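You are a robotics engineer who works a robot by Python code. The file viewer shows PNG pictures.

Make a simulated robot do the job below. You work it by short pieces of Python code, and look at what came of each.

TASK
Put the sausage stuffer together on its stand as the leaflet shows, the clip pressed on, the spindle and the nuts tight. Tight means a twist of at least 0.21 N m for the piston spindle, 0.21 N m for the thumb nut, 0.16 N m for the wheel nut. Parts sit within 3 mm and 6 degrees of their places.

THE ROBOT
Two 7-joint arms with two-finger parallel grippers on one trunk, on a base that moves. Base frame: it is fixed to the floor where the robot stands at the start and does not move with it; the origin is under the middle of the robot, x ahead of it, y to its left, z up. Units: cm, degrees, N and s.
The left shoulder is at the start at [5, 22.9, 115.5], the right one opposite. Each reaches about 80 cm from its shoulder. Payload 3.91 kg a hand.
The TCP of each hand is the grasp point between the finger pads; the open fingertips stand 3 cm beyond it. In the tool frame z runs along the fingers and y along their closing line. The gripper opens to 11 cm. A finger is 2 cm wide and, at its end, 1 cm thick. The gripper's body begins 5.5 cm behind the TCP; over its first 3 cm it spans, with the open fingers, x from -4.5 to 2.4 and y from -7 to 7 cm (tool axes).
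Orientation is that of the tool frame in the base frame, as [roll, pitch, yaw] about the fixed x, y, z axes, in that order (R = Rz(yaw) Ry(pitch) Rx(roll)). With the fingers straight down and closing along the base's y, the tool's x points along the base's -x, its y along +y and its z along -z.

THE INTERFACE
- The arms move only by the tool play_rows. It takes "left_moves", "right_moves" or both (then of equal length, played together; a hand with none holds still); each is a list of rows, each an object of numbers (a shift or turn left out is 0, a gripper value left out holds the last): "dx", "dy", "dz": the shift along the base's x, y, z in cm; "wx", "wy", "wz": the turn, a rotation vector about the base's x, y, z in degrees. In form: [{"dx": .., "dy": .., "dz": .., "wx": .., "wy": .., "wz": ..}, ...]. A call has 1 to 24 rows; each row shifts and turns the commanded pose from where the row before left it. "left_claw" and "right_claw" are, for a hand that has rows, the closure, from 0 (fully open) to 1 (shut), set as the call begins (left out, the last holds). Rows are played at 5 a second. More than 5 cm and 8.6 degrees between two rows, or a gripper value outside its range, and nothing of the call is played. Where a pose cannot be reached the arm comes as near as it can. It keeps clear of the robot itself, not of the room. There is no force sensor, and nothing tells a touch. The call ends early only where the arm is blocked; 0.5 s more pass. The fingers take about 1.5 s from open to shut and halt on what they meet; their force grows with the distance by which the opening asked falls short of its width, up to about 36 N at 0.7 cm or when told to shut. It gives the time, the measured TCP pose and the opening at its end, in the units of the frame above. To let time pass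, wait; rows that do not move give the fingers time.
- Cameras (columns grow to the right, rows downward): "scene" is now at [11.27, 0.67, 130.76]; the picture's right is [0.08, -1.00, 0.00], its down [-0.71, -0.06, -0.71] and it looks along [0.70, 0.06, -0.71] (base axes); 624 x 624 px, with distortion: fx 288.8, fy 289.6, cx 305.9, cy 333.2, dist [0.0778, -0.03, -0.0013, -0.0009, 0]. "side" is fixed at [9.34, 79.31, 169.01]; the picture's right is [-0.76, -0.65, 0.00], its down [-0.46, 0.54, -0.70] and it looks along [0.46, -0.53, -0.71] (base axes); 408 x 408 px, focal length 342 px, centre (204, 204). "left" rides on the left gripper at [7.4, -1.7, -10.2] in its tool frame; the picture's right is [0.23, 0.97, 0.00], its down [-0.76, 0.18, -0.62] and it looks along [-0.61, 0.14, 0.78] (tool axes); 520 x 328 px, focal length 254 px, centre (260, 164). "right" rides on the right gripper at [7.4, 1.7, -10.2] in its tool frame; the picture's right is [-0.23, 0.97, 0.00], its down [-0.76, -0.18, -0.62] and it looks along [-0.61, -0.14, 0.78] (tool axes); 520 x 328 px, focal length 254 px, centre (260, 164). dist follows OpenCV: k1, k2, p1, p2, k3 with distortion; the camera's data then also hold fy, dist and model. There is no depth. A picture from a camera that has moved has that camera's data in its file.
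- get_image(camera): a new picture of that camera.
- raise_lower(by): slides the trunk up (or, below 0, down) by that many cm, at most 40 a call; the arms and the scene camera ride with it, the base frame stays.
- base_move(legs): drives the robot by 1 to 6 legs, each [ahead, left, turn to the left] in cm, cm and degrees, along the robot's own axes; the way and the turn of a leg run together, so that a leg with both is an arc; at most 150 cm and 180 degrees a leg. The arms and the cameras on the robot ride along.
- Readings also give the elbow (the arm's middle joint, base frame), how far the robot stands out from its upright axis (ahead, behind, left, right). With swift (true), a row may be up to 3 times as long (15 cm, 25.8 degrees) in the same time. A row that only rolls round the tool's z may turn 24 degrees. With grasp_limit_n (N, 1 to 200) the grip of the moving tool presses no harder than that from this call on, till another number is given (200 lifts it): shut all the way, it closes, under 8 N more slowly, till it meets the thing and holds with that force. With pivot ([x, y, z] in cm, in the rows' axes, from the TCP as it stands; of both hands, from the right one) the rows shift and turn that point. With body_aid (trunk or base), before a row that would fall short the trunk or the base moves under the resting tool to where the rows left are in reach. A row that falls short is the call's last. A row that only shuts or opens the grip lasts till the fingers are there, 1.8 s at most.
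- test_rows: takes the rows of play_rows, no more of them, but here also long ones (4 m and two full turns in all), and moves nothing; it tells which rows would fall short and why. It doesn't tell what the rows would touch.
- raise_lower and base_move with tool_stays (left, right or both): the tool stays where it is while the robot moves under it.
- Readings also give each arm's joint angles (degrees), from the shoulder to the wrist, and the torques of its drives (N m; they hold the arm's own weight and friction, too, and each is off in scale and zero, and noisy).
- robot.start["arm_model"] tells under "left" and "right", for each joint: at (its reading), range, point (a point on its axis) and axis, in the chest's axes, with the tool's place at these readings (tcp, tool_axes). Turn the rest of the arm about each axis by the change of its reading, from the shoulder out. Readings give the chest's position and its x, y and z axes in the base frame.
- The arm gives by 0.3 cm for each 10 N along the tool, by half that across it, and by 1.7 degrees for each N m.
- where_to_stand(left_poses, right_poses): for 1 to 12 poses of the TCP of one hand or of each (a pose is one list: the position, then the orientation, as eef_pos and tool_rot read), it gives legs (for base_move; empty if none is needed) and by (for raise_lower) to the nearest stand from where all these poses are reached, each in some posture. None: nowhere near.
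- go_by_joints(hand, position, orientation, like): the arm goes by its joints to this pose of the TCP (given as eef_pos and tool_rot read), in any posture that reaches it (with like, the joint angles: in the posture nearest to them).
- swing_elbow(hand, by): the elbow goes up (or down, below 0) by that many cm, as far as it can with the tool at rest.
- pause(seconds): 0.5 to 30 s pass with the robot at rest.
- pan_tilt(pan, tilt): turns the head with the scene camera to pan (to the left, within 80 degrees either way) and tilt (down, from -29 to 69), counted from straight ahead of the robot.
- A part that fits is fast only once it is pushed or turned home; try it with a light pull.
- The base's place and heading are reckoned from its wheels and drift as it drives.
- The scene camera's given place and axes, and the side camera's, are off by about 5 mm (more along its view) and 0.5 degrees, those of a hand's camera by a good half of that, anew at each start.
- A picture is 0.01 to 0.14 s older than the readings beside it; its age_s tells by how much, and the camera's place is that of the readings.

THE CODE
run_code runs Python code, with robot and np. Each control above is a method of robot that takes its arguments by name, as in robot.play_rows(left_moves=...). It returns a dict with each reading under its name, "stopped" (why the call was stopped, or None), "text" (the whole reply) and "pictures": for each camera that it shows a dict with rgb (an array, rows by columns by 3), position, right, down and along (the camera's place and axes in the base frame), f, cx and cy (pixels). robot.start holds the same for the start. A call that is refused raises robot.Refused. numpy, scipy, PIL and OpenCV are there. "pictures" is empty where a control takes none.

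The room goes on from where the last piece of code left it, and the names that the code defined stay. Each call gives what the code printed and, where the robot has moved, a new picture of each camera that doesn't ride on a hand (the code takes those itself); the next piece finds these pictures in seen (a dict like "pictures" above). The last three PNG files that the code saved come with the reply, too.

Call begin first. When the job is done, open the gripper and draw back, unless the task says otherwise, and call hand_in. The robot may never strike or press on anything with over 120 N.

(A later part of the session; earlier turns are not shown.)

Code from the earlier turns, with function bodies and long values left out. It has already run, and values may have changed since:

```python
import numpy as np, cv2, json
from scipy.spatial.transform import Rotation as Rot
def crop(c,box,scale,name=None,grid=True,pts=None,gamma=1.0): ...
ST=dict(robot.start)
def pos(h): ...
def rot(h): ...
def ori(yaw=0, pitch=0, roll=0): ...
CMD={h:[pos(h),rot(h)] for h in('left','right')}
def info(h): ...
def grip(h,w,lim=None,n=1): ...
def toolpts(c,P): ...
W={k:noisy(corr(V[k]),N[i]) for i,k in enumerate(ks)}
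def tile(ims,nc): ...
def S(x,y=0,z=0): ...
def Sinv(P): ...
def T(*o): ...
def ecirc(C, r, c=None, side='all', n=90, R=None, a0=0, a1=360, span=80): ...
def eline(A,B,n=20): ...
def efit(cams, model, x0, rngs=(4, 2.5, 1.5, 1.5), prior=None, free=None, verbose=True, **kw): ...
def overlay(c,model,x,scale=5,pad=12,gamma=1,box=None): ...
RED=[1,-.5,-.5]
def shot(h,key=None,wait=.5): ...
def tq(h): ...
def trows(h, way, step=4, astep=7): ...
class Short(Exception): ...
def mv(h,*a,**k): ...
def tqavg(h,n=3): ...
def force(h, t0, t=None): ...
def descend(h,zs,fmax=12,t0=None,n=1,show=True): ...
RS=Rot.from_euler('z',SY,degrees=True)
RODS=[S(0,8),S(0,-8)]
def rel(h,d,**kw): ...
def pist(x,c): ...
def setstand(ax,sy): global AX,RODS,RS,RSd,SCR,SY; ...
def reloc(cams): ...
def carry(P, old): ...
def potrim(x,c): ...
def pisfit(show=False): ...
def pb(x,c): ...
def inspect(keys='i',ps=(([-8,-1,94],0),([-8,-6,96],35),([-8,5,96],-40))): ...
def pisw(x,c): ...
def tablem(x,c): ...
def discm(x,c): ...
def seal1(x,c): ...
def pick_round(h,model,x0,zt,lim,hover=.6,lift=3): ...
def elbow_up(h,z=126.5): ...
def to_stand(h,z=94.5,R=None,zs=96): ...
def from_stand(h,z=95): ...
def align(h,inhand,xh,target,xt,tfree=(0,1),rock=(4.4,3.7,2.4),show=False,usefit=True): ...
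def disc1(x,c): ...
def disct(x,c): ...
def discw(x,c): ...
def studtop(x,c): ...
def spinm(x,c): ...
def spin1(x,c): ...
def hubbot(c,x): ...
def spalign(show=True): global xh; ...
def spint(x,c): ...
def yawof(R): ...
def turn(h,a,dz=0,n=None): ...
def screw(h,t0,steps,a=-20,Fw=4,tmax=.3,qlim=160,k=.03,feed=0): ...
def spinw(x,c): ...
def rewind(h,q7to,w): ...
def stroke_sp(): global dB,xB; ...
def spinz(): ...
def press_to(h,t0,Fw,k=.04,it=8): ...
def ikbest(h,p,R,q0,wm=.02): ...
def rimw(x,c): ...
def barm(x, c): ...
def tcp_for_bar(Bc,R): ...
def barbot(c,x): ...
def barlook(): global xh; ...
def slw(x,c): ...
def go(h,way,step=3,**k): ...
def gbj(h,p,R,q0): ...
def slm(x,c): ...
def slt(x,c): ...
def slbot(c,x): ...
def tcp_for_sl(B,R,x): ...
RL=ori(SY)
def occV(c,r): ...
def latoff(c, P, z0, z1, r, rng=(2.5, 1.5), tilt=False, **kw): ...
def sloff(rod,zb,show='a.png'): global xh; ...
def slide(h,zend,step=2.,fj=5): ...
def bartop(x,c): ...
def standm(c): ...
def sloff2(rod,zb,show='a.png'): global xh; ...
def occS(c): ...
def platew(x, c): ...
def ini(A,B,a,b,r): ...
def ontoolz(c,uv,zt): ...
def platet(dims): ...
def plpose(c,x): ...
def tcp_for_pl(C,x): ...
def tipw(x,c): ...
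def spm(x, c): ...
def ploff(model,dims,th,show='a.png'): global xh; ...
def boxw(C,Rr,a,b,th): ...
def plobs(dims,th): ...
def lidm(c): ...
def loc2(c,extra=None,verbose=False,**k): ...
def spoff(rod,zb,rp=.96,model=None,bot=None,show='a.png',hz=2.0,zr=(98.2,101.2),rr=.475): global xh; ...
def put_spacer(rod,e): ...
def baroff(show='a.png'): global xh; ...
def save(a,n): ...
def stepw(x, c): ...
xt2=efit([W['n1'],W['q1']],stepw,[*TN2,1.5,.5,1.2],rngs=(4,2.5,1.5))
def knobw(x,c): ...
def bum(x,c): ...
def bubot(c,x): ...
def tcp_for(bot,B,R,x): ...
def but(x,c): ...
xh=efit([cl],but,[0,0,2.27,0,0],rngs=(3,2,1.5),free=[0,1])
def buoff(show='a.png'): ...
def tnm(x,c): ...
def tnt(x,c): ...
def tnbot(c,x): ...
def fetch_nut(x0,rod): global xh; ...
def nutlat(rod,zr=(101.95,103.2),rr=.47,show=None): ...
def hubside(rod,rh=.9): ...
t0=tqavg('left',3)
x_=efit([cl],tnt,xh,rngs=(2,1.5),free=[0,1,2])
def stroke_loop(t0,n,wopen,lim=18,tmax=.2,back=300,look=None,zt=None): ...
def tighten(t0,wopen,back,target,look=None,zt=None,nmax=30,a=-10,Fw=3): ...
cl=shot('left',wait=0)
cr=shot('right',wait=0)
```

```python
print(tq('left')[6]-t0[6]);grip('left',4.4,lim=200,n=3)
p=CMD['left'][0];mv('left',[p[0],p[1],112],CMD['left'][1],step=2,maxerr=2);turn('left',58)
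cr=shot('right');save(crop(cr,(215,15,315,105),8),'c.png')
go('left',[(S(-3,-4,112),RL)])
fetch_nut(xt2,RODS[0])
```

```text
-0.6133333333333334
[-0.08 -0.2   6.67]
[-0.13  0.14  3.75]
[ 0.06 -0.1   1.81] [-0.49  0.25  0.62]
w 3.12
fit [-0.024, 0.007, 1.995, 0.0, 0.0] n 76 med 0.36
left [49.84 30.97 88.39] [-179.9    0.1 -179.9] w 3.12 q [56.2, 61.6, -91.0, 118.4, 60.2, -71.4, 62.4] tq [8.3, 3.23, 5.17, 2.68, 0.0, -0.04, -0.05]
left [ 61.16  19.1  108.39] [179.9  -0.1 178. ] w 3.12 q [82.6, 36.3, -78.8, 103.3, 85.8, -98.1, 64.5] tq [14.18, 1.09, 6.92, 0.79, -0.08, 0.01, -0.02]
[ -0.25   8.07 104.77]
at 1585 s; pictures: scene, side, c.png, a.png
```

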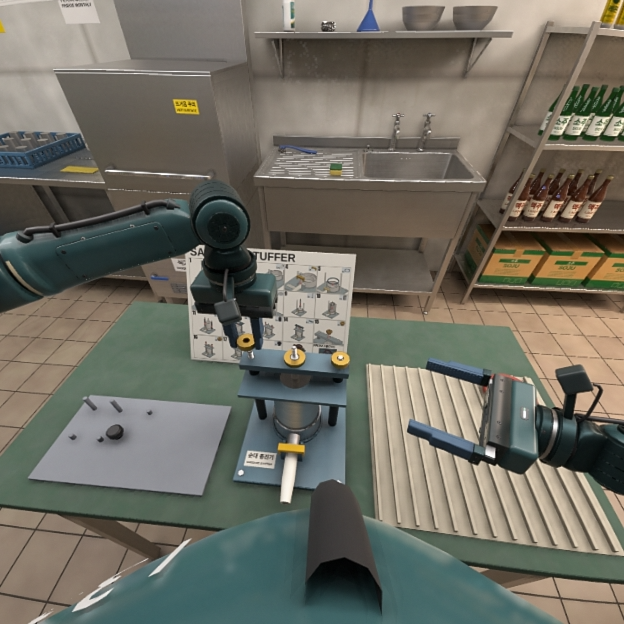

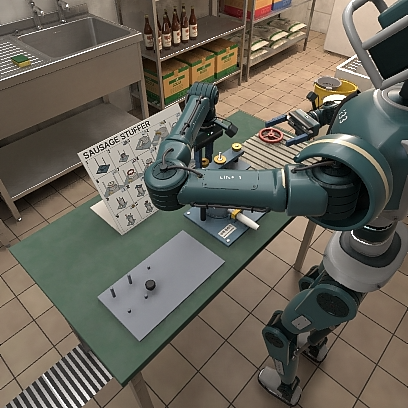

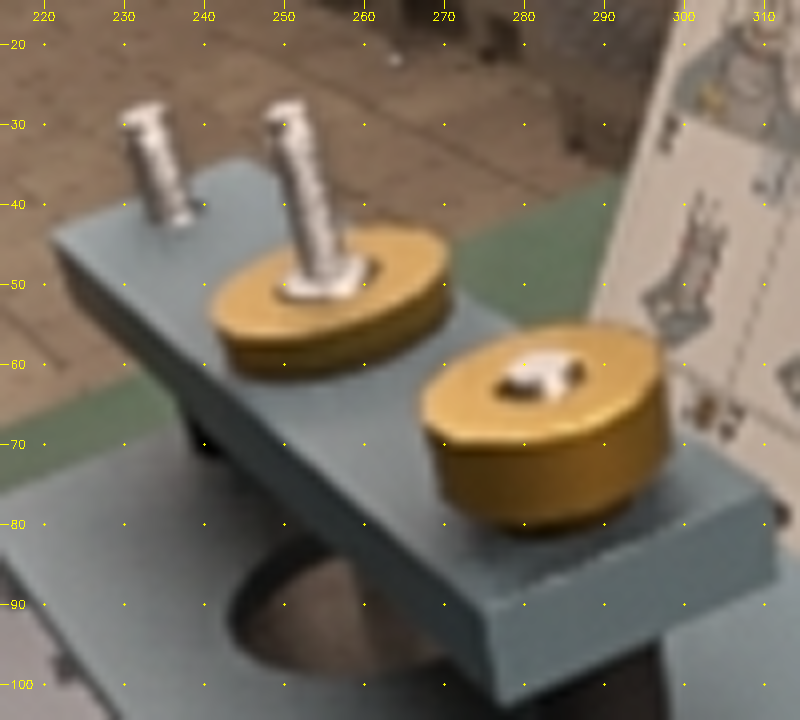

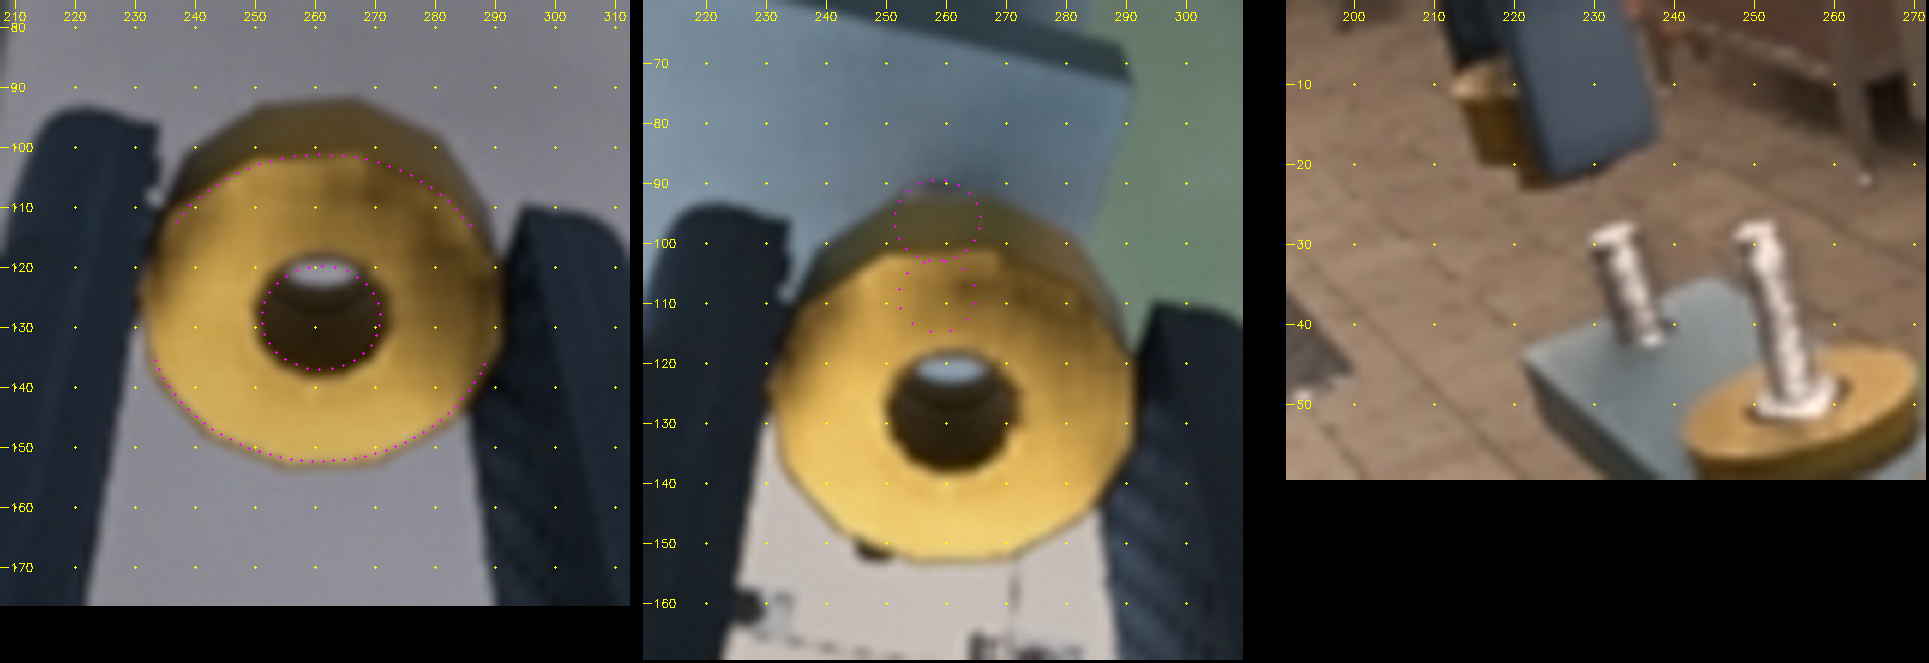

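```python
rel('left',RS.apply([.2,-.08,.8]))
o2,n2,a2=nutlat(RODS[0]);turn('left',92);o1,n1,a1=nutlat(RODS[0])
e=np.r_[np.linalg.solve(np.array([n1[:2],n2[:2]]),[o1,o2]),0];print(RS.inv().apply(e))
rel('left',-e*.7+[0,0,-1.25]);o3,n3,a3=hubside(RODS[0]);info('left')
save(tile([a2,a1,a3],3),'b.png')
```

```text
yaw -2 B [ -0.04   8.01 105.57] rod [-0.06 -0.04] lat off 0.081 along 0.0 n [-0.24  0.97  0.  ]
yaw 90 B [ -0.04   7.99 105.6 ] rod [0.04 0.01] lat off -0.002 along -0.02 n [-0.96 -0.27  0.  ]
[-0.02  0.08  0.  ]
right: rod 0.14 0.46 hub 0.18 0.94 off 0.04 n [-0.97  0.24  0.  ]
left [ 61.36  18.94 107.97] [-180.    0.  -90.] w 3.12 q [81.3, 36.0, -77.6, 102.8, 84.6, -98.6, 155.9] tq [14.12, 0.43, 6.89, 0.77, -0.03, -0.04, -0.02]
at 1589 s; pictures: scene, side, b.png
```

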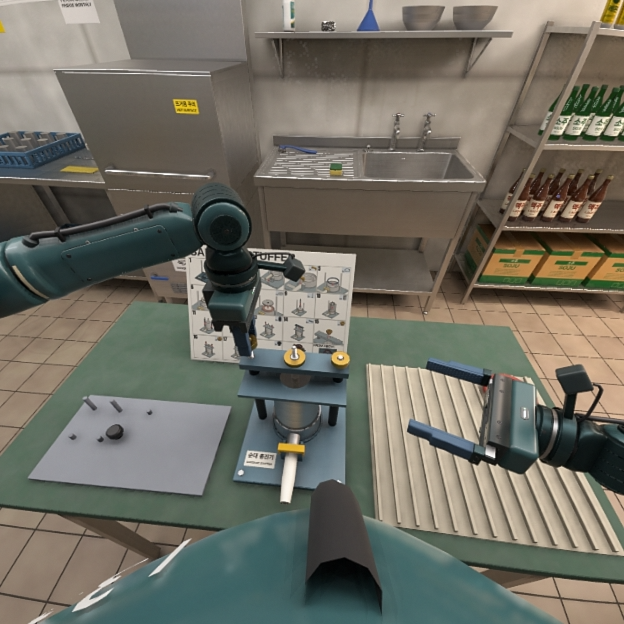

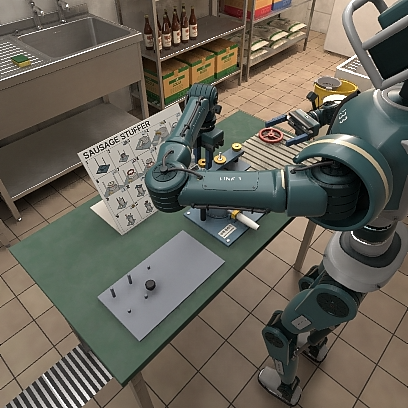

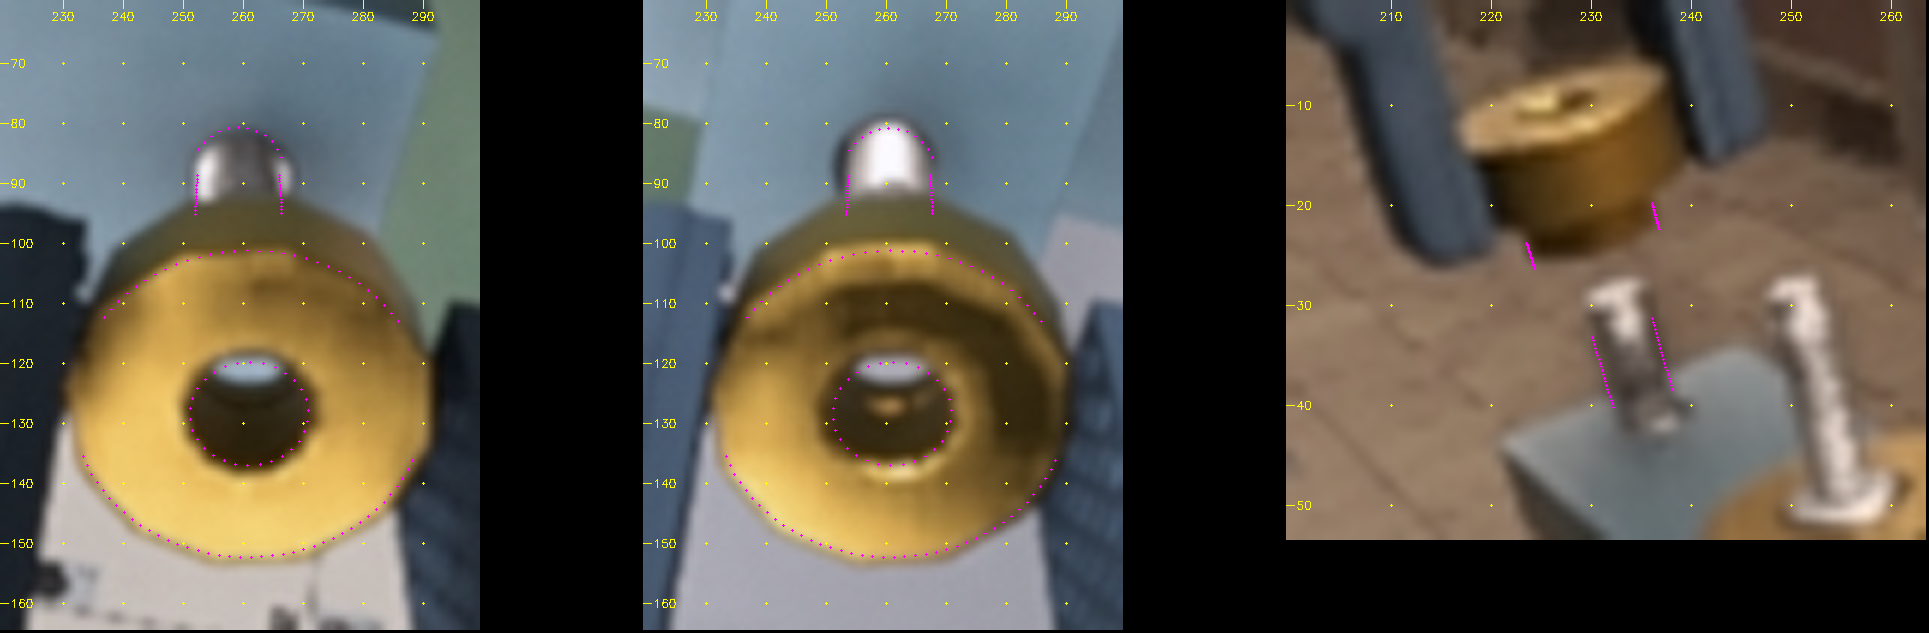

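```python
rel('left',RS.apply([.03,0,-.2]));t0=tqavg('left',3)
hit=descend('left',[-.15]*9+[-.1]*10,fmax=4,t0=t0);print(hit)
cl=shot('left');x_=efit([cl],tnt,xh,rngs=(2,1.5),free=[0,1,2]);B=tnbot(cl,x_)[0];print(Sinv(B))
if hit and B[2]<102.9:
    print(grip('left',0,lim=18,n=2))
    print(screw('left',t0,15,a=-20,Fw=4,tmax=.22))
cr=shot('right',wait=0);cl=shot('left',wait=0)
save(tile([crop(cl,(220,60,300,165),6),crop(cr,(200,0,265,63),10)],2),'a.png')
```

```text
cmd [  0.22   7.86 107.49] meas [ -0.05   7.89 107.73] F [-0.5  0.2  0.7]
cmd [  0.22   7.86 107.34] meas [  0.01   7.87 107.56] F [-0.6  0.1  0.8]
cmd [  0.22   7.86 107.19] meas [ -0.13   7.86 107.39] F [-0.4  0.3  0.6]
cmd [  0.22   7.86 107.04] meas [ -0.05   7.79 107.15] F [-0.4  0.3  0.8]
cmd [  0.22   7.86 106.89] meas [ -0.1    7.88 107.15] F [-0.5  0.5  2. ]
cmd [  0.22   7.86 106.74] meas [ -0.12   7.89 107.13] F [-1.   1.1  3.7]
cmd [  0.22   7.86 106.59] meas [  0.11   7.8  106.91] F [-0.5  0.6  0.3]
cmd [  0.22   7.86 106.44] meas [ -0.12   7.96 106.79] F [0.2 0.3 0.6]
cmd [  0.22   7.86 106.29] meas [ -0.05   7.86 106.5 ] F [-0.4  0.2  0.4]
cmd [  0.22   7.86 106.19] meas [ -0.02   7.94 106.44] F [-0.4  0.2  0.5]
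cmd [  0.22   7.86 106.09] meas [ -0.06   7.92 106.33] F [-0.4  0.2  0.5]
cmd [  0.22   7.86 105.99] meas [ -0.03   7.9  106.18] F [-1.1  2.2  1.3]
cmd [  0.22   7.86 105.89] meas [ -0.03   7.93 106.15] F [-0.   1.5 -0. ]
cmd [  0.22   7.86 105.79] meas [ -0.09   7.87 105.97] F [-0.4  0.4  0.3]
cmd [  0.22   7.86 105.69] meas [ -0.09   7.87 105.97] F [-1.1  2.7  1.5]
cmd [  0.22   7.86 105.59] meas [ -0.09   7.87 105.97] F [-0.8  1.6  4. ]
True
fit [0.083, -0.015, 1.837, 0.0, 0.0] n 73 med 0.36
[ -0.     7.83 102.45]
3.13
yaw    69.8 lag   0.4 q7  135.9 cmdz 105.61 z 105.96 F [-0.5  2.9  2.5] t7 -0.08 w 3.13
yaw    49.8 lag   0.3 q7  115.6 cmdz 105.57 z 105.95 F [-0.3  1.2  4.8] t7 -0.06 w 3.13
yaw    29.8 lag   0.5 q7   96.0 cmdz 105.59 z 105.94 F [-0.8  4.2  6.2] t7 -0.05 w 3.13
yaw     9.8 lag   0.3 q7   75.8 cmdz 105.66 z 105.94 F [-0.8  3.9  4.3] t7 -0.06 w 3.13
yaw   -10.2 lag   0.4 q7   55.9 cmdz 105.67 z 105.93 F [-0.3  3.7  2.4] t7 -0.05 w 3.13
yaw   -30.2 lag   0.4 q7   35.8 cmdz 105.62 z 105.92 F [0.1 1.4 4.5] t7 -0.05 w 3.13
yaw   -50.2 lag   0.3 q7   15.9 cmdz 105.63 z 105.94 F [-0.4  1.4  4.4] t7 -0.06 w 3.13
yaw   -70.2 lag   0.1 q7   -4.2 cmdz 105.65 z 105.93 F [-0.4  1.1  3.7] t7 -0.03 w 3.13
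yaw   -90.2 lag   0.1 q7  -24.3 cmdz 105.64 z 105.92 F [-2.7  0.9  3.5] t7 -0.06 w 3.13
yaw  -110.2 lag   0.2 q7  -44.2 cmdz 105.62 z 105.92 F [-2.1  0.9  3.2] t7 -0.05 w 3.13
yaw  -130.2 lag   0.0 q7  -64.5 cmdz 105.60 z 105.91 F [-2.  -0.   3.6] t7 -0.07 w 3.13
yaw  -150.2 lag  -0.1 q7  -84.5 cmdz 105.59 z 105.90 F [-2.7  0.6  5.9] t7 -0.07 w 3.13
yaw  -170.2 lag   0.0 q7 -104.2 cmdz 105.64 z 105.89 F [-2.7  0.8  4. ] t7 -0.05 w 3.13
yaw   169.8 lag   0.2 q7 -123.9 cmdz 105.64 z 105.93 F [-2.8  0.1  0.8] t7 -0.07 w 3.13
yaw   149.8 lag  -0.1 q7 -144.1 cmdz 105.54 z 105.92 F [-1.   0.3  2.5] t7 -0.09 w 3.13
steps
at 1608 s; pictures: scene, side, a.png
```

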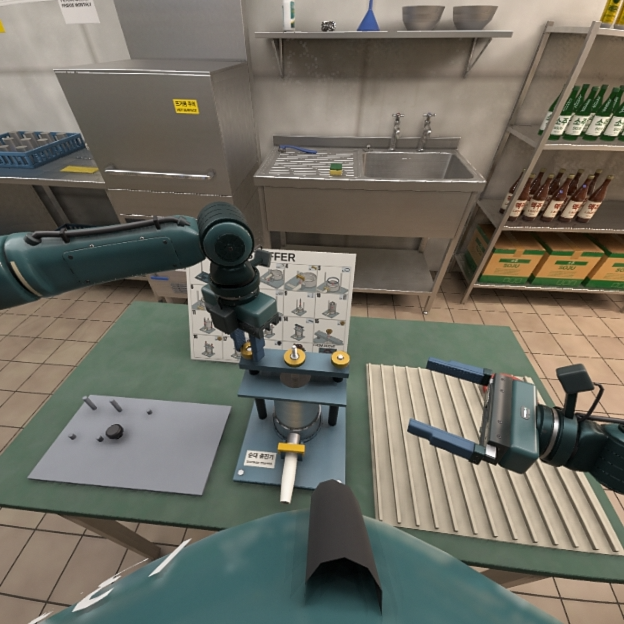

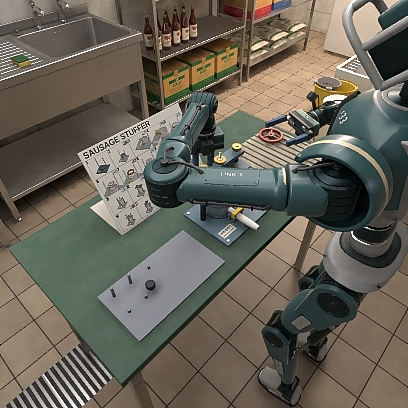

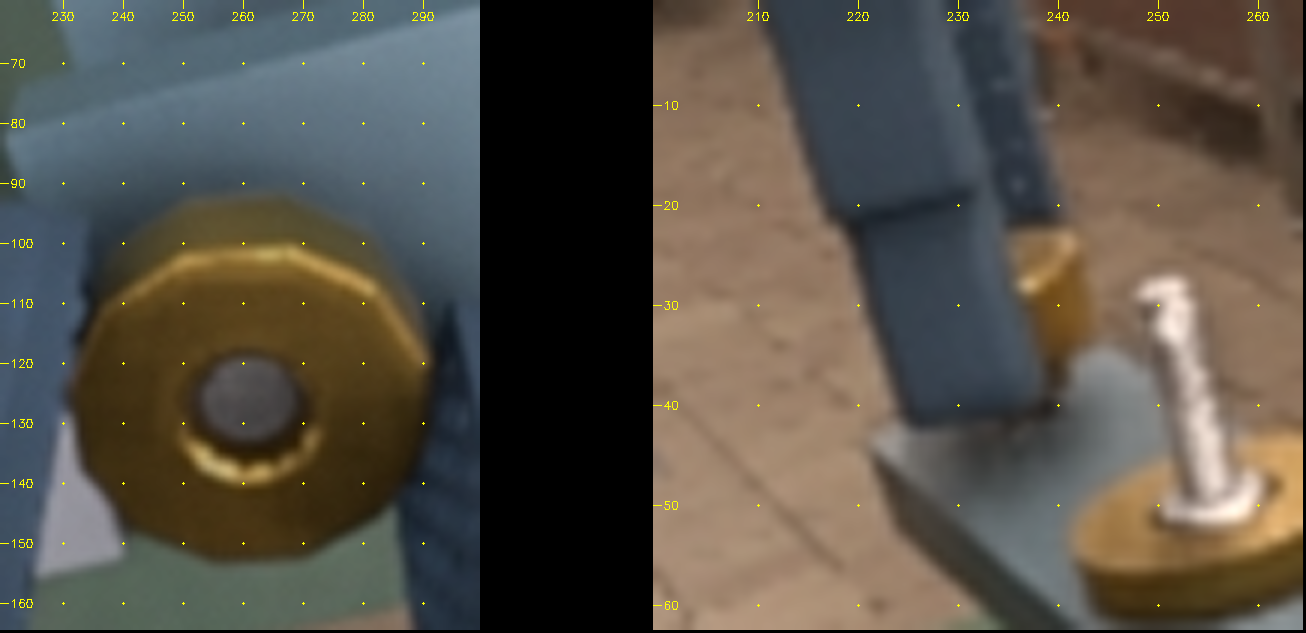

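```python
r=stroke_loop(t0,5,4.4,look=tnt,zt=1.82,tmax=.19);print(r)
cr=shot('right',wait=0);cl=shot('left',wait=0)
save(tile([crop(cl,(220,60,300,165),6),crop(cr,(200,0,265,63),10)],2),'b.png')
```

```text
nut in tool [0.1  0.02 1.74] top [  0.05   7.81 104.21]
w 3.14
yaw    69.8 lag   0.3 q7  136.0 cmdz 105.61 z 105.97 F [-0.6  0.5  4.6] t7 -0.08 w 3.14
-0.08 -0.01 -0.03 -0.04 -0.03 -0.05 -0.06 -0.05 -0.06 -0.07 -0.02 -0.08 -0.09 -0.06 -0.02
yaw   169.8 lag   0.1 q7 -123.9 cmdz 105.54 z 105.87 F [2.3 3.  3. ] t7 -0.06 w 3.14
yaw   149.8 lag   0.1 q7 -144.0 cmdz 105.51 z 105.86 F [-0.4  3.2  3.5] t7 -0.02 w 3.13
nut in tool [-0.02 -0.01  1.88] top [  0.06   7.7  103.97]
w 3.12
yaw    69.8 lag   0.2 q7  135.9 cmdz 105.57 z 105.75 F [-3.2  0.4  6. ] t7 -0.08 w 3.12
-0.08 -0.07 -0.06 -0.04 -0.09 -0.07 -0.03 -0.08 -0.07 -0.05 -0.06 0.09 -0.07 0.00 -0.04
yaw   169.8 lag   0.4 q7 -123.8 cmdz 105.41 z 105.65 F [2.  2.6 2.9] t7 0.00 w 3.12
yaw   149.8 lag  -0.1 q7 -144.3 cmdz 105.37 z 105.70 F [0.4 0.7 3.8] t7 -0.04 w 3.12
nut in tool [-0.01  0.01  1.88] top [  0.03   7.83 103.84]
w 3.13
yaw    69.8 lag   0.5 q7  135.5 cmdz 105.38 z 105.74 F [-0.5  0.5  5.4] t7 -0.04 w 3.13
-0.04 -0.05 -0.09 -0.10 -0.06 -0.06 -0.04 -0.09 -0.05 -0.07 -0.02 0.01 -0.07 -0.08 -0.03
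yaw   169.8 lag   0.3 q7 -123.8 cmdz 105.27 z 105.60 F [-0.6  3.3  5.5] t7 -0.08 w 3.11
yaw   149.8 lag   0.3 q7 -143.9 cmdz 105.32 z 105.60 F [-0.6  1.9  2.5] t7 -0.03 w 3.11
nut in tool [-0.08  0.    1.97] top [ -0.01   7.84 103.69]
w 3.13
yaw    69.8 lag   0.4 q7  135.9 cmdz 105.27 z 105.54 F [-0.4  1.6  3. ] t7 -0.04 w 3.13
-0.04 -0.04 -0.08 -0.05 -0.08 -0.09 -0.09 -0.12 -0.10 -0.09 -0.12 -0.15 -0.16 -0.21
yaw  -170.2 lag   0.2 q7 -104.0 cmdz 105.19 z 105.37 F [-0.2  0.4  2.8] t7 -0.16 w 3.05
yaw   169.8 lag   0.5 q7 -123.7 cmdz 105.16 z 105.37 F [-0.4  0.3  4.4] t7 -0.21 w 3.04
torque
at 1674 s; pictures: scene, side, b.png
```

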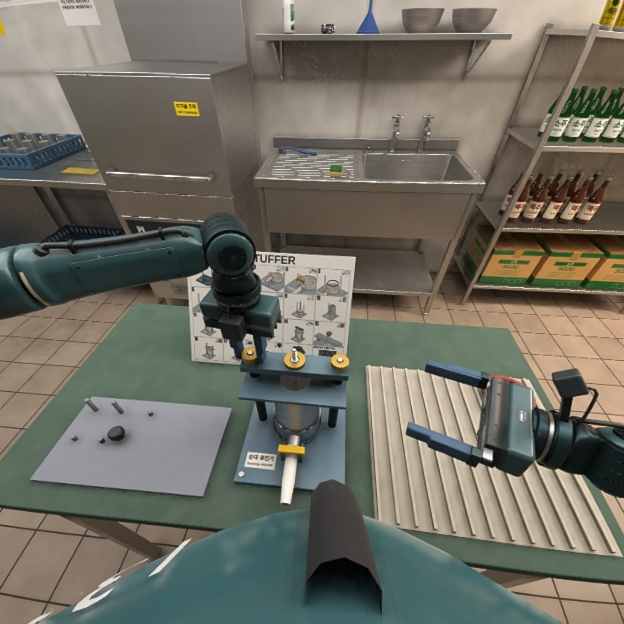

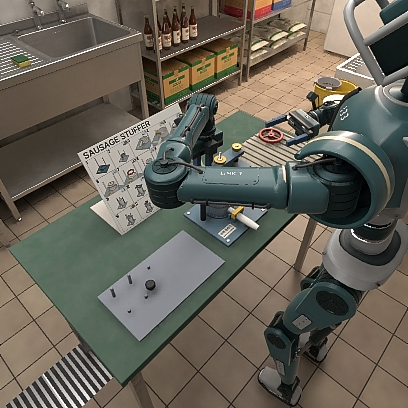

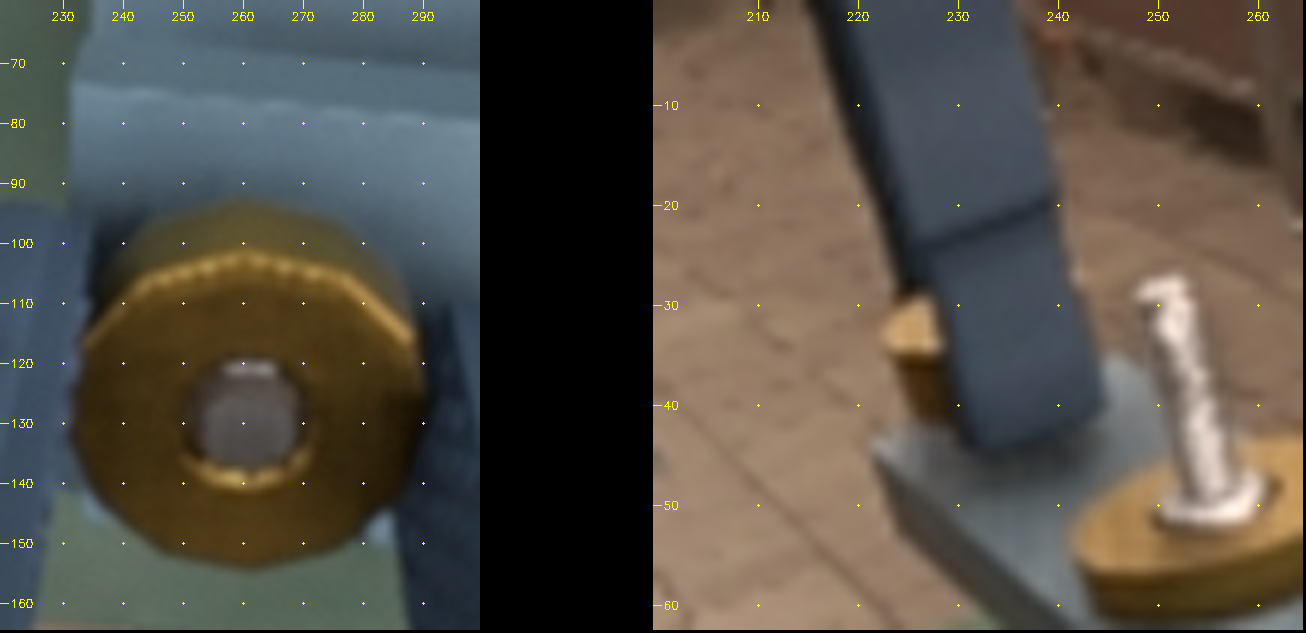

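```python
print(tighten(t0,4.4,240,.38,look=tnt,zt=1.82,a=-6))
cl=shot('left',wait=0);cr=shot('right',wait=0)
save(tile([crop(cl,(220,60,300,165),6),crop(cr,(200,0,265,63),10)],2),'a.png')
```

```text
free-running drive reading 0.007
nut in tool [0.01 0.02 1.91] top [ -0.01   7.93 103.66]
w 3.01
yaw    43.8 lag  0.4 z 105.49 F [0.4 0.1 3.2] t7 -0.153 w 3.01
yaw    37.8 lag  0.4 z 105.49 F [-2.   0.7  3.5] t7 -0.200 w 3.01
yaw    31.8 lag  0.6 z 105.49 F [0.1 0.6 3.2] t7 -0.207 w 3.01
yaw    25.8 lag  0.5 z 105.48 F [0.3 0.3 3.1] t7 -0.227 w 3.03
yaw    19.8 lag  0.6 z 105.48 F [0.2 0.5 3.5] t7 -0.267 w 3.03
yaw    13.8 lag  0.7 z 105.48 F [0.6 1.9 3.8] t7 -0.267 w 3.03
yaw     7.8 lag  0.5 z 105.48 F [1.1 0.1 3.8] t7 -0.273 w 3.03
yaw     1.8 lag  0.7 z 105.48 F [0.4 2.3 6.1] t7 -0.283 w 3.03
yaw    -4.2 lag  0.6 z 105.47 F [-1.5  2.3  3.9] t7 -0.307 w 3.03
yaw   -10.2 lag  0.5 z 105.48 F [-1.4  2.2  4.3] t7 -0.330 w 2.99
yaw   -16.2 lag  0.8 z 105.48 F [-1.5  2.3  4.2] t7 -0.337 w 3.0
yaw   -22.2 lag  0.7 z 105.47 F [-1.6  2.1  4.2] t7 -0.340 w 3.02
yaw   -28.2 lag  0.6 z 105.47 F [-1.3  0.1  3.7] t7 -0.350 w 3.02
yaw   -34.2 lag  1.2 z 105.38 F [-1.5  0.7  3.4] t7 -0.627 w 3.03
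True
at 1704 s; pictures: scene, side, a.png
```

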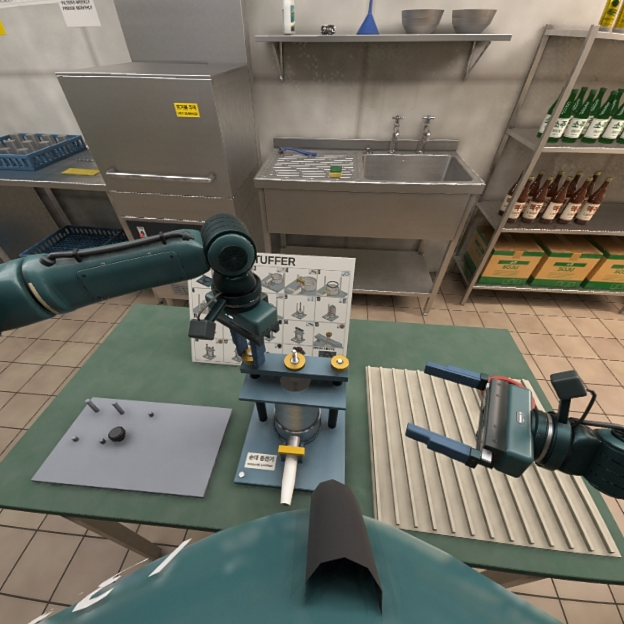

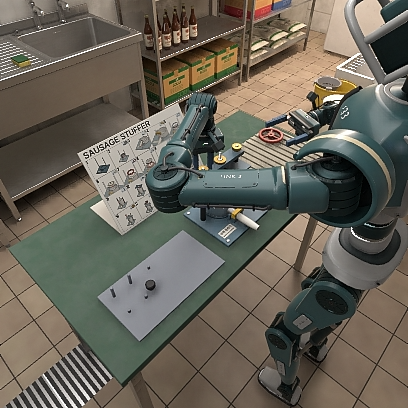

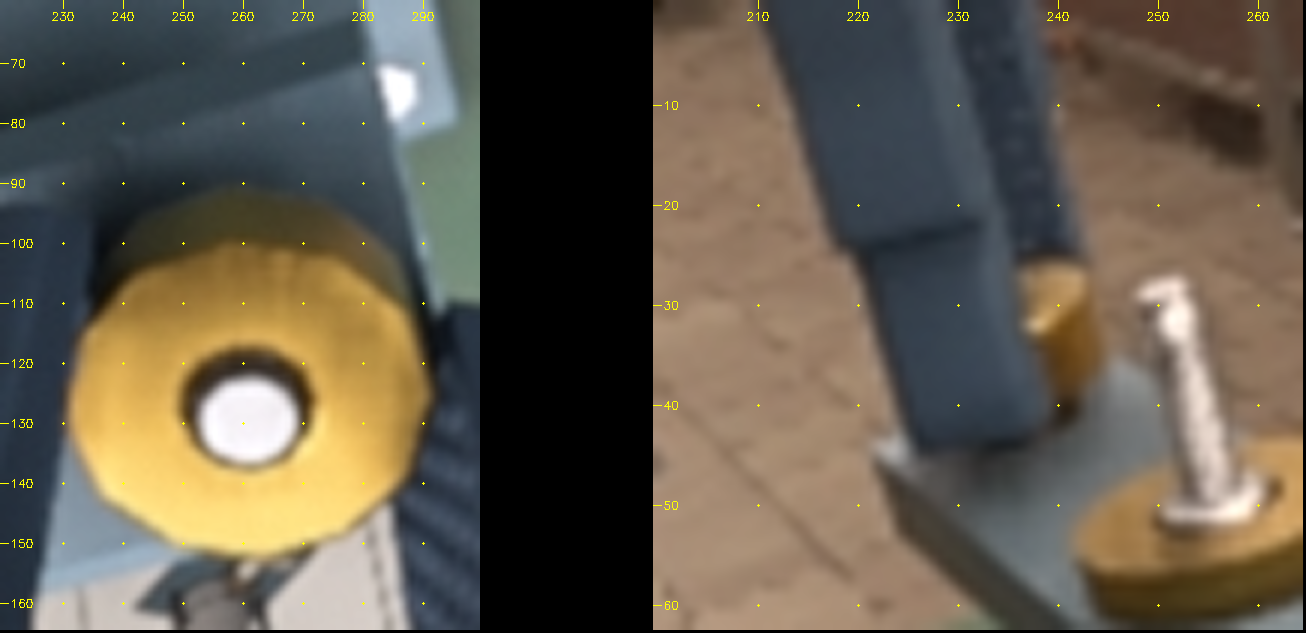

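```python
grip('left',4.4,lim=200,n=3)
p=CMD['left'][0];mv('left',[p[0],p[1],112],CMD['left'][1],step=2,maxerr=2)
go('left',[(S(-6,24,112),ori(-20)),([52,44,106],ori(0))])
cr=shot('right');a=crop(cr,(210,15,315,105),7)
RR=ori(222,-80);P1=np.array([70.,-8,94])
print(trows('right',[(S(0,-24,104),ori(240,-80)),(P1,RR)]))
go('right',[(S(0,-24,104),ori(240,-80)),(P1,RR)]);c=shot('right','lf');info('right')
save(tile([a,crop(c,(60,0,400,230),3.4,grid=False)],2),'b.png')
```

```text
every row is in reach
right [69.79 -8.17 94.14] [-179.6  -80.2   41.4] w 10.99 q [23.0, 42.7, -49.5, 92.6, -31.1, 5.4, -104.1] tq [13.91, 5.91, 3.52, 5.74, 0.18, 0.39, 0.05]
at 1713 s; pictures: scene, side, b.png
```

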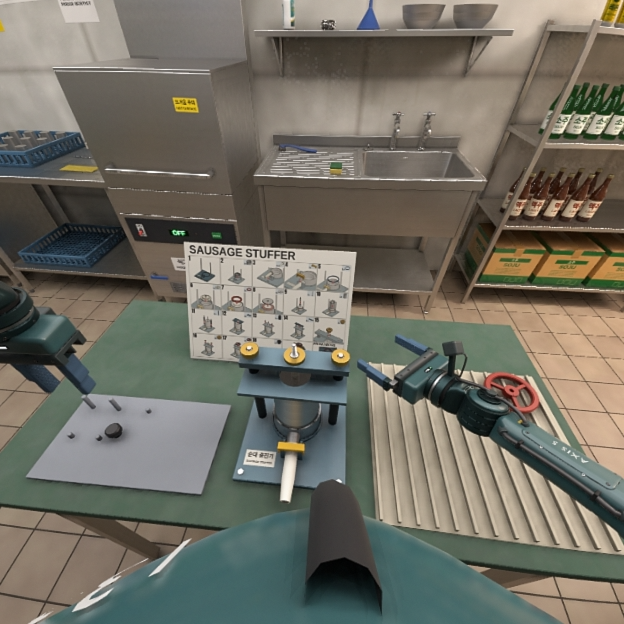

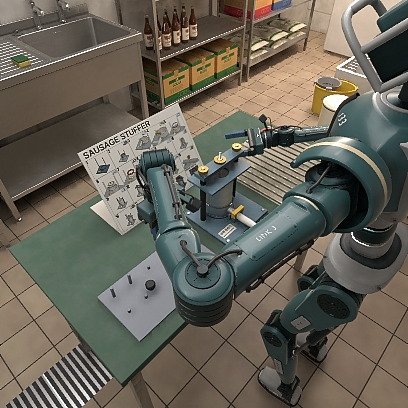

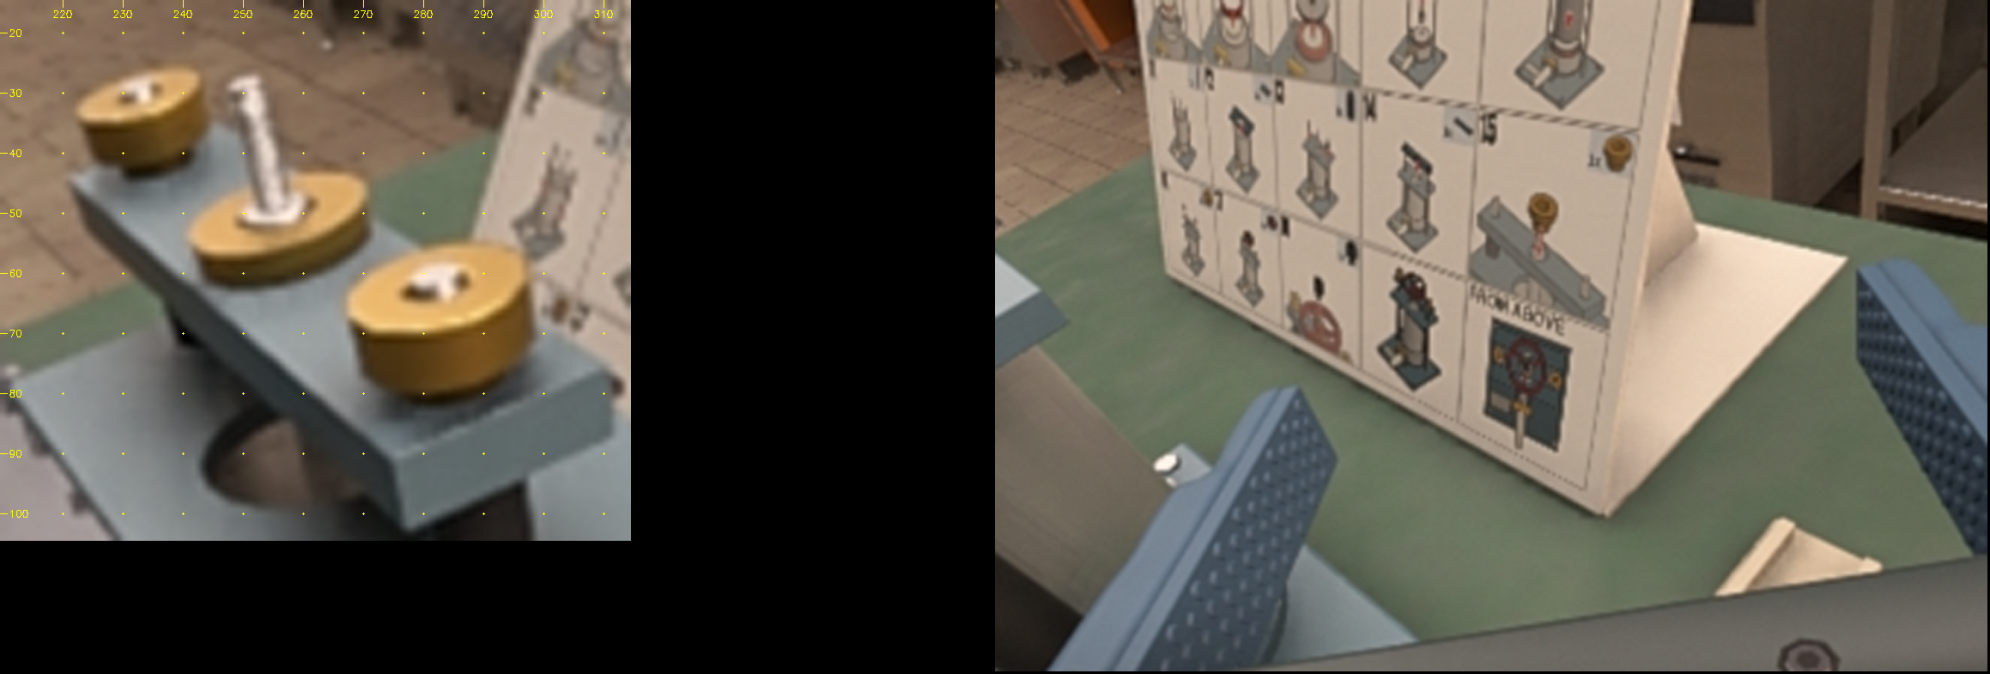

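```python
a=crop(W['lf'],(215,95,285,180),8,grid=False,gamma=.7);b=crop(W['k5'],(365,20,425,85),10,grid=False,gamma=.7)
go('right',[([64,-20,100],ori(240,-70)),([68,-36,98],ori(250,-45))]);shot('right','w0');info('right')
go('right',[([69,-46,93],ori(265,-65))]);shot('right','w1')
save(tile([a,b,crop(W['w0'],(130,0,430,230),3),crop(W['w1'],(130,0,430,230),3)],2),'a.png')
```

```text
right [ 67.71 -36.12  98.17] [-179.9  -45.3   69.7] w 10.99 q [55.7, 63.7, -64.0, 60.9, -53.7, 71.5, -88.0] tq [14.56, 8.55, 3.93, 1.55, 0.94, -0.07, 0.01]
Traceback (most recent call last):
  File "code202", line 3, in <module>
    go('right',[([69,-46,93],ori(265,-65))]);shot('right','w1')
    ~~^^^^^^^^^^^^^^^^^^^^^^^^^^^^^^^^^^^^^^
  File "code141", line 3, in go
    if 'every row is in reach' not in t: raise Short(t)
                                         ^^^^^^^^^^^^^^
Short: right hand would fall short: row 11, 12, 13, 14, 15, 16, 17, 18, 19, 20, 21, 22, 23, 24 (row 11: the arm is stretched; short by 0.4 cm and 1.0 degrees; no clear posture reaches the last pose from here; it does with the base 7.1 cm ahead and -7.1 to the left and the trunk moved by -15.0; with body_aid the robot looks for a place from which the rows are in reach)
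at 1717 s; pictures: scene, side
```

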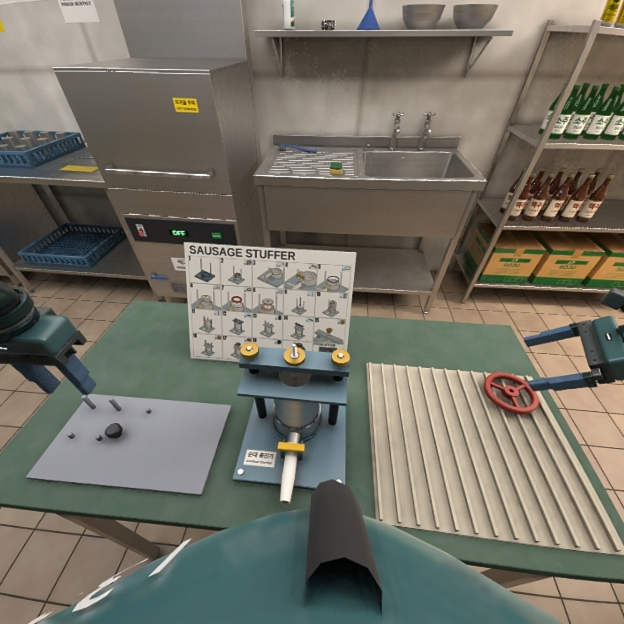

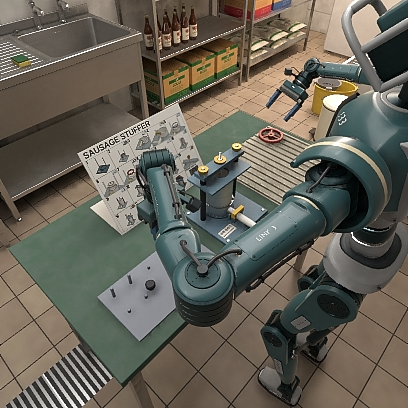

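```python
go('right',[([69,-38,91],ori(240,-40))]);shot('right','w1')
go('right',[([68,-34,91],ori(265,-5))]);shot('right','w2');info('right')
save(tile([a,b,crop(W['w1'],(130,0,430,230),3),crop(W['w2'],(130,0,430,230),3)],2),'a.png')
```

```text
right [ 67.75 -34.17  90.87] [179.8  -5.4  84.9] w 10.99 q [68.3, 54.3, -85.1, 68.4, -91.9, 71.7, -72.1] tq [17.6, 4.91, 4.03, 0.55, 0.19, -0.02, 0.02]
at 1721 s; pictures: scene, side, a.png
```

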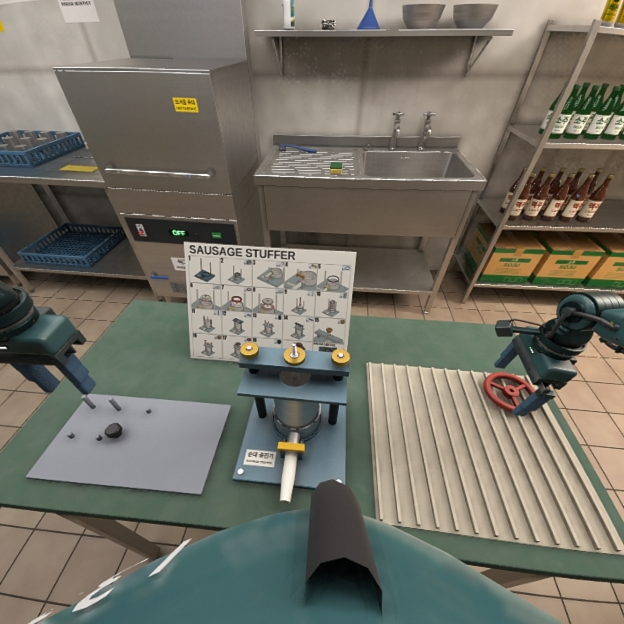

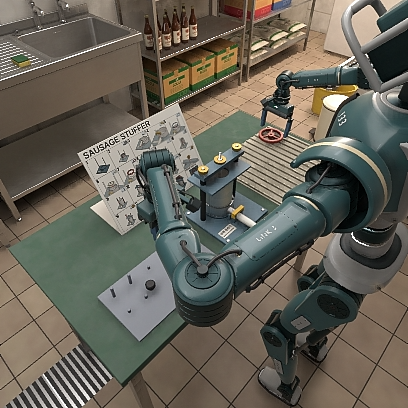

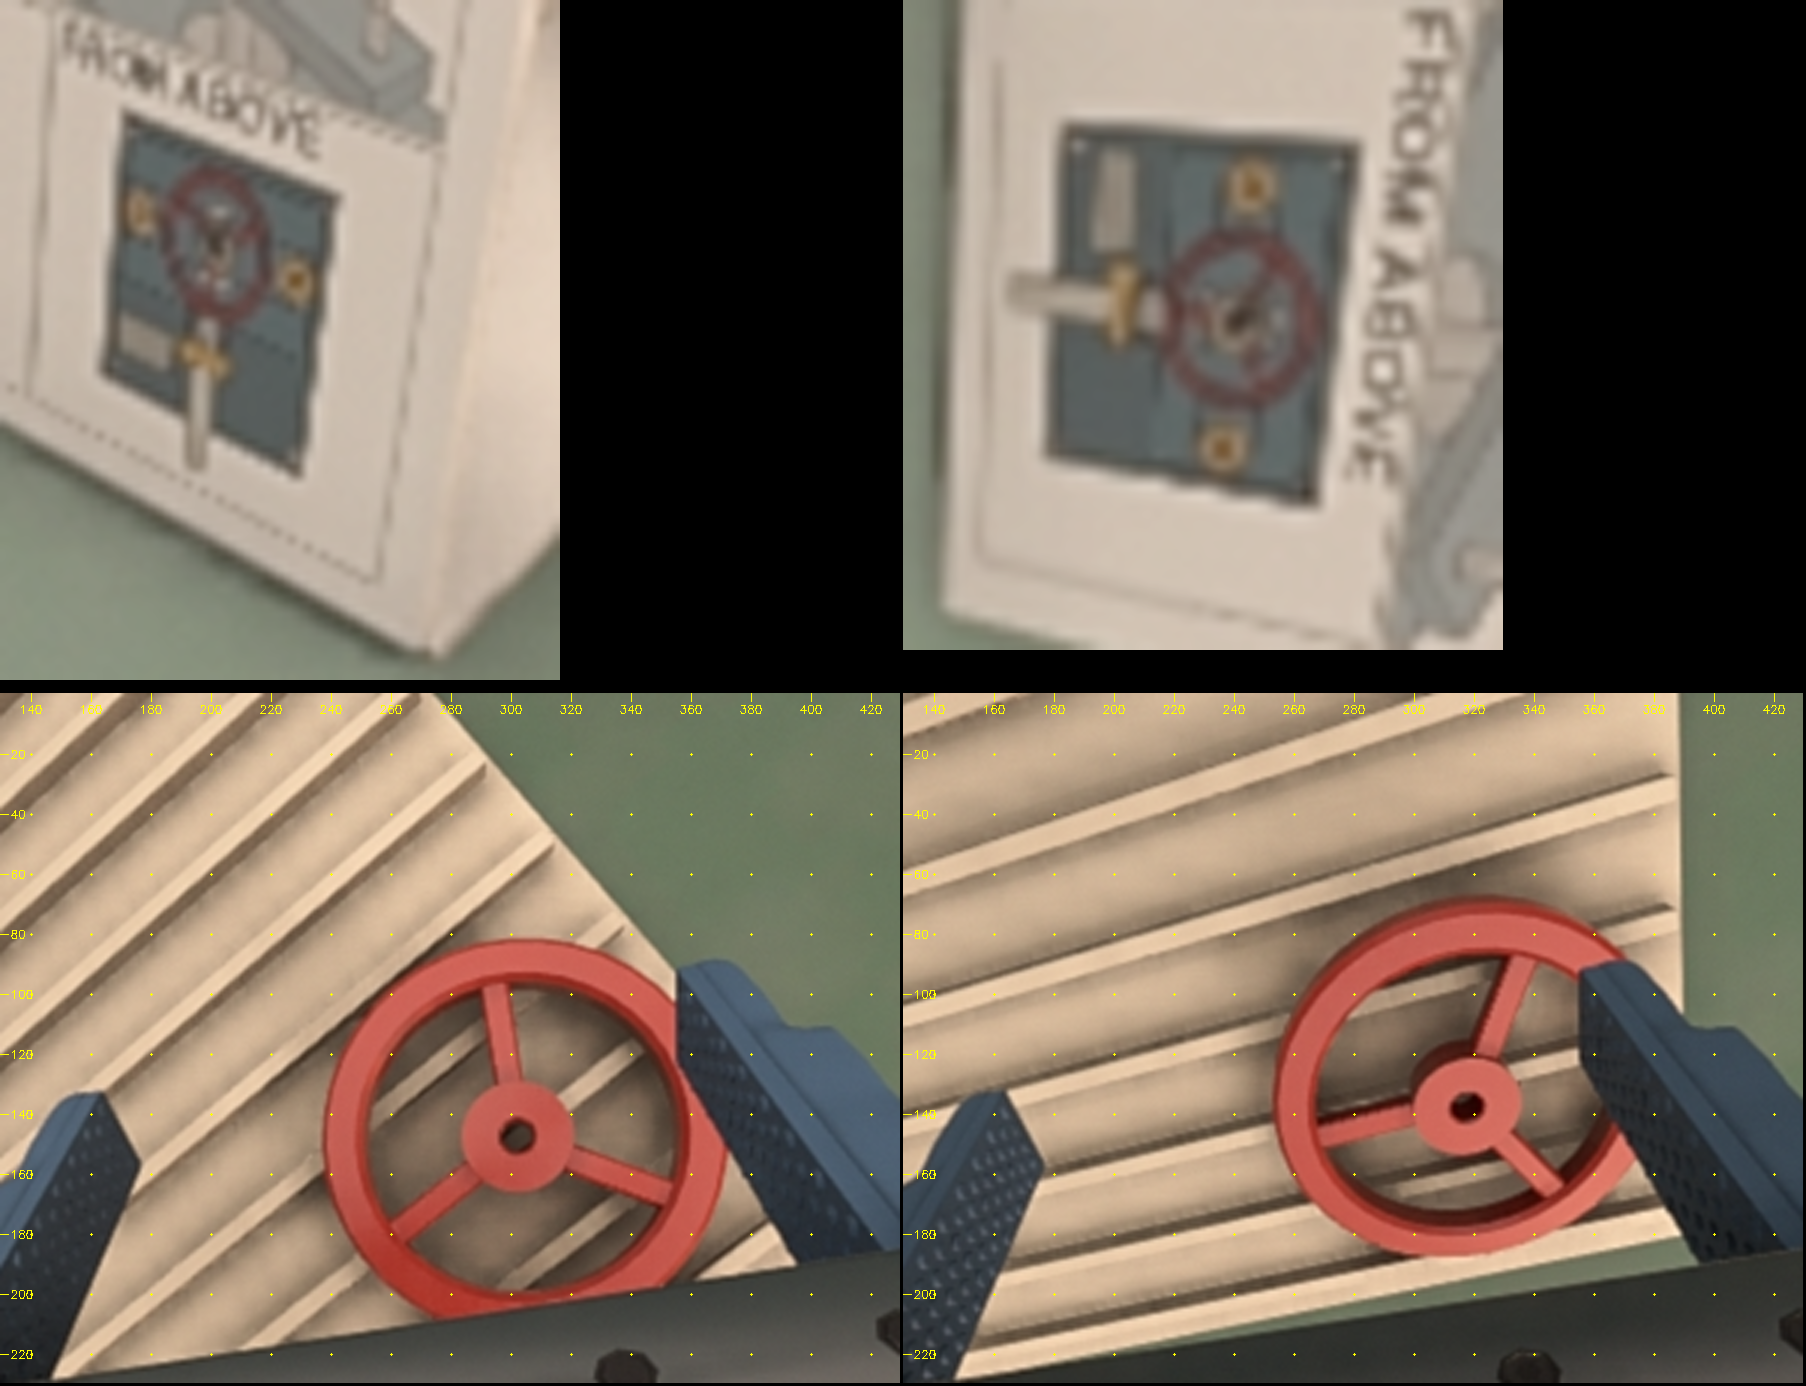

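```python
P,e=T(('w1',(302.3,147.3)),('w2',(317.6,137.5)));print(P,e)
RED=RED
def whm(C,Rr,d,c,opt={}):
    ro,ri,rh,rb,sw,dz,dzs=d
    out=[(*ecirc(C+Rr.apply([0,0,dz]),ro,c,'far',n=100,span=85,R=Rr),opt),(*ecirc(C+Rr.apply([0,0,dz]),ri,c,'near',n=80,span=70,R=Rr),opt),ecirc(C,rh,n=40,R=Rr),ecirc(C,rb,n=20,R=Rr)]
    for a in(180,60,-60):
        Q=Rr*Rot.from_euler('z',a,degrees=True)
        for sg in(-1,1): out.append(eline(C+Q.apply([1.9,sg*sw,dzs]),C+Q.apply([4.0,sg*sw,dzs]),8))
    return out
def whw(x,c): return whm(x[:3],Rot.from_euler('z',x[3],degrees=True),x[4:],c)
xw=efit([W['w0'],W['w1'],W['w2']],whw,[*P,-2,5.4,4.4,1.5,.48,.32,0,-.2],rngs=(5,3,2,1.5))
save(tile([overlay(W[k],whw,xw,4.5,pad=12) for k in('w0','w1','w2')],3),'b.png')
```

```text
[ 71.44 -38.71  82.37] [0.3, 0.3]
fit [71.43, -38.717, 82.424, -2.127, 5.462, 4.5, 1.513, 0.48, 0.311, -0.041, -0.334] n 480 med 0.26
at 1721 s; pictures: b.png
```

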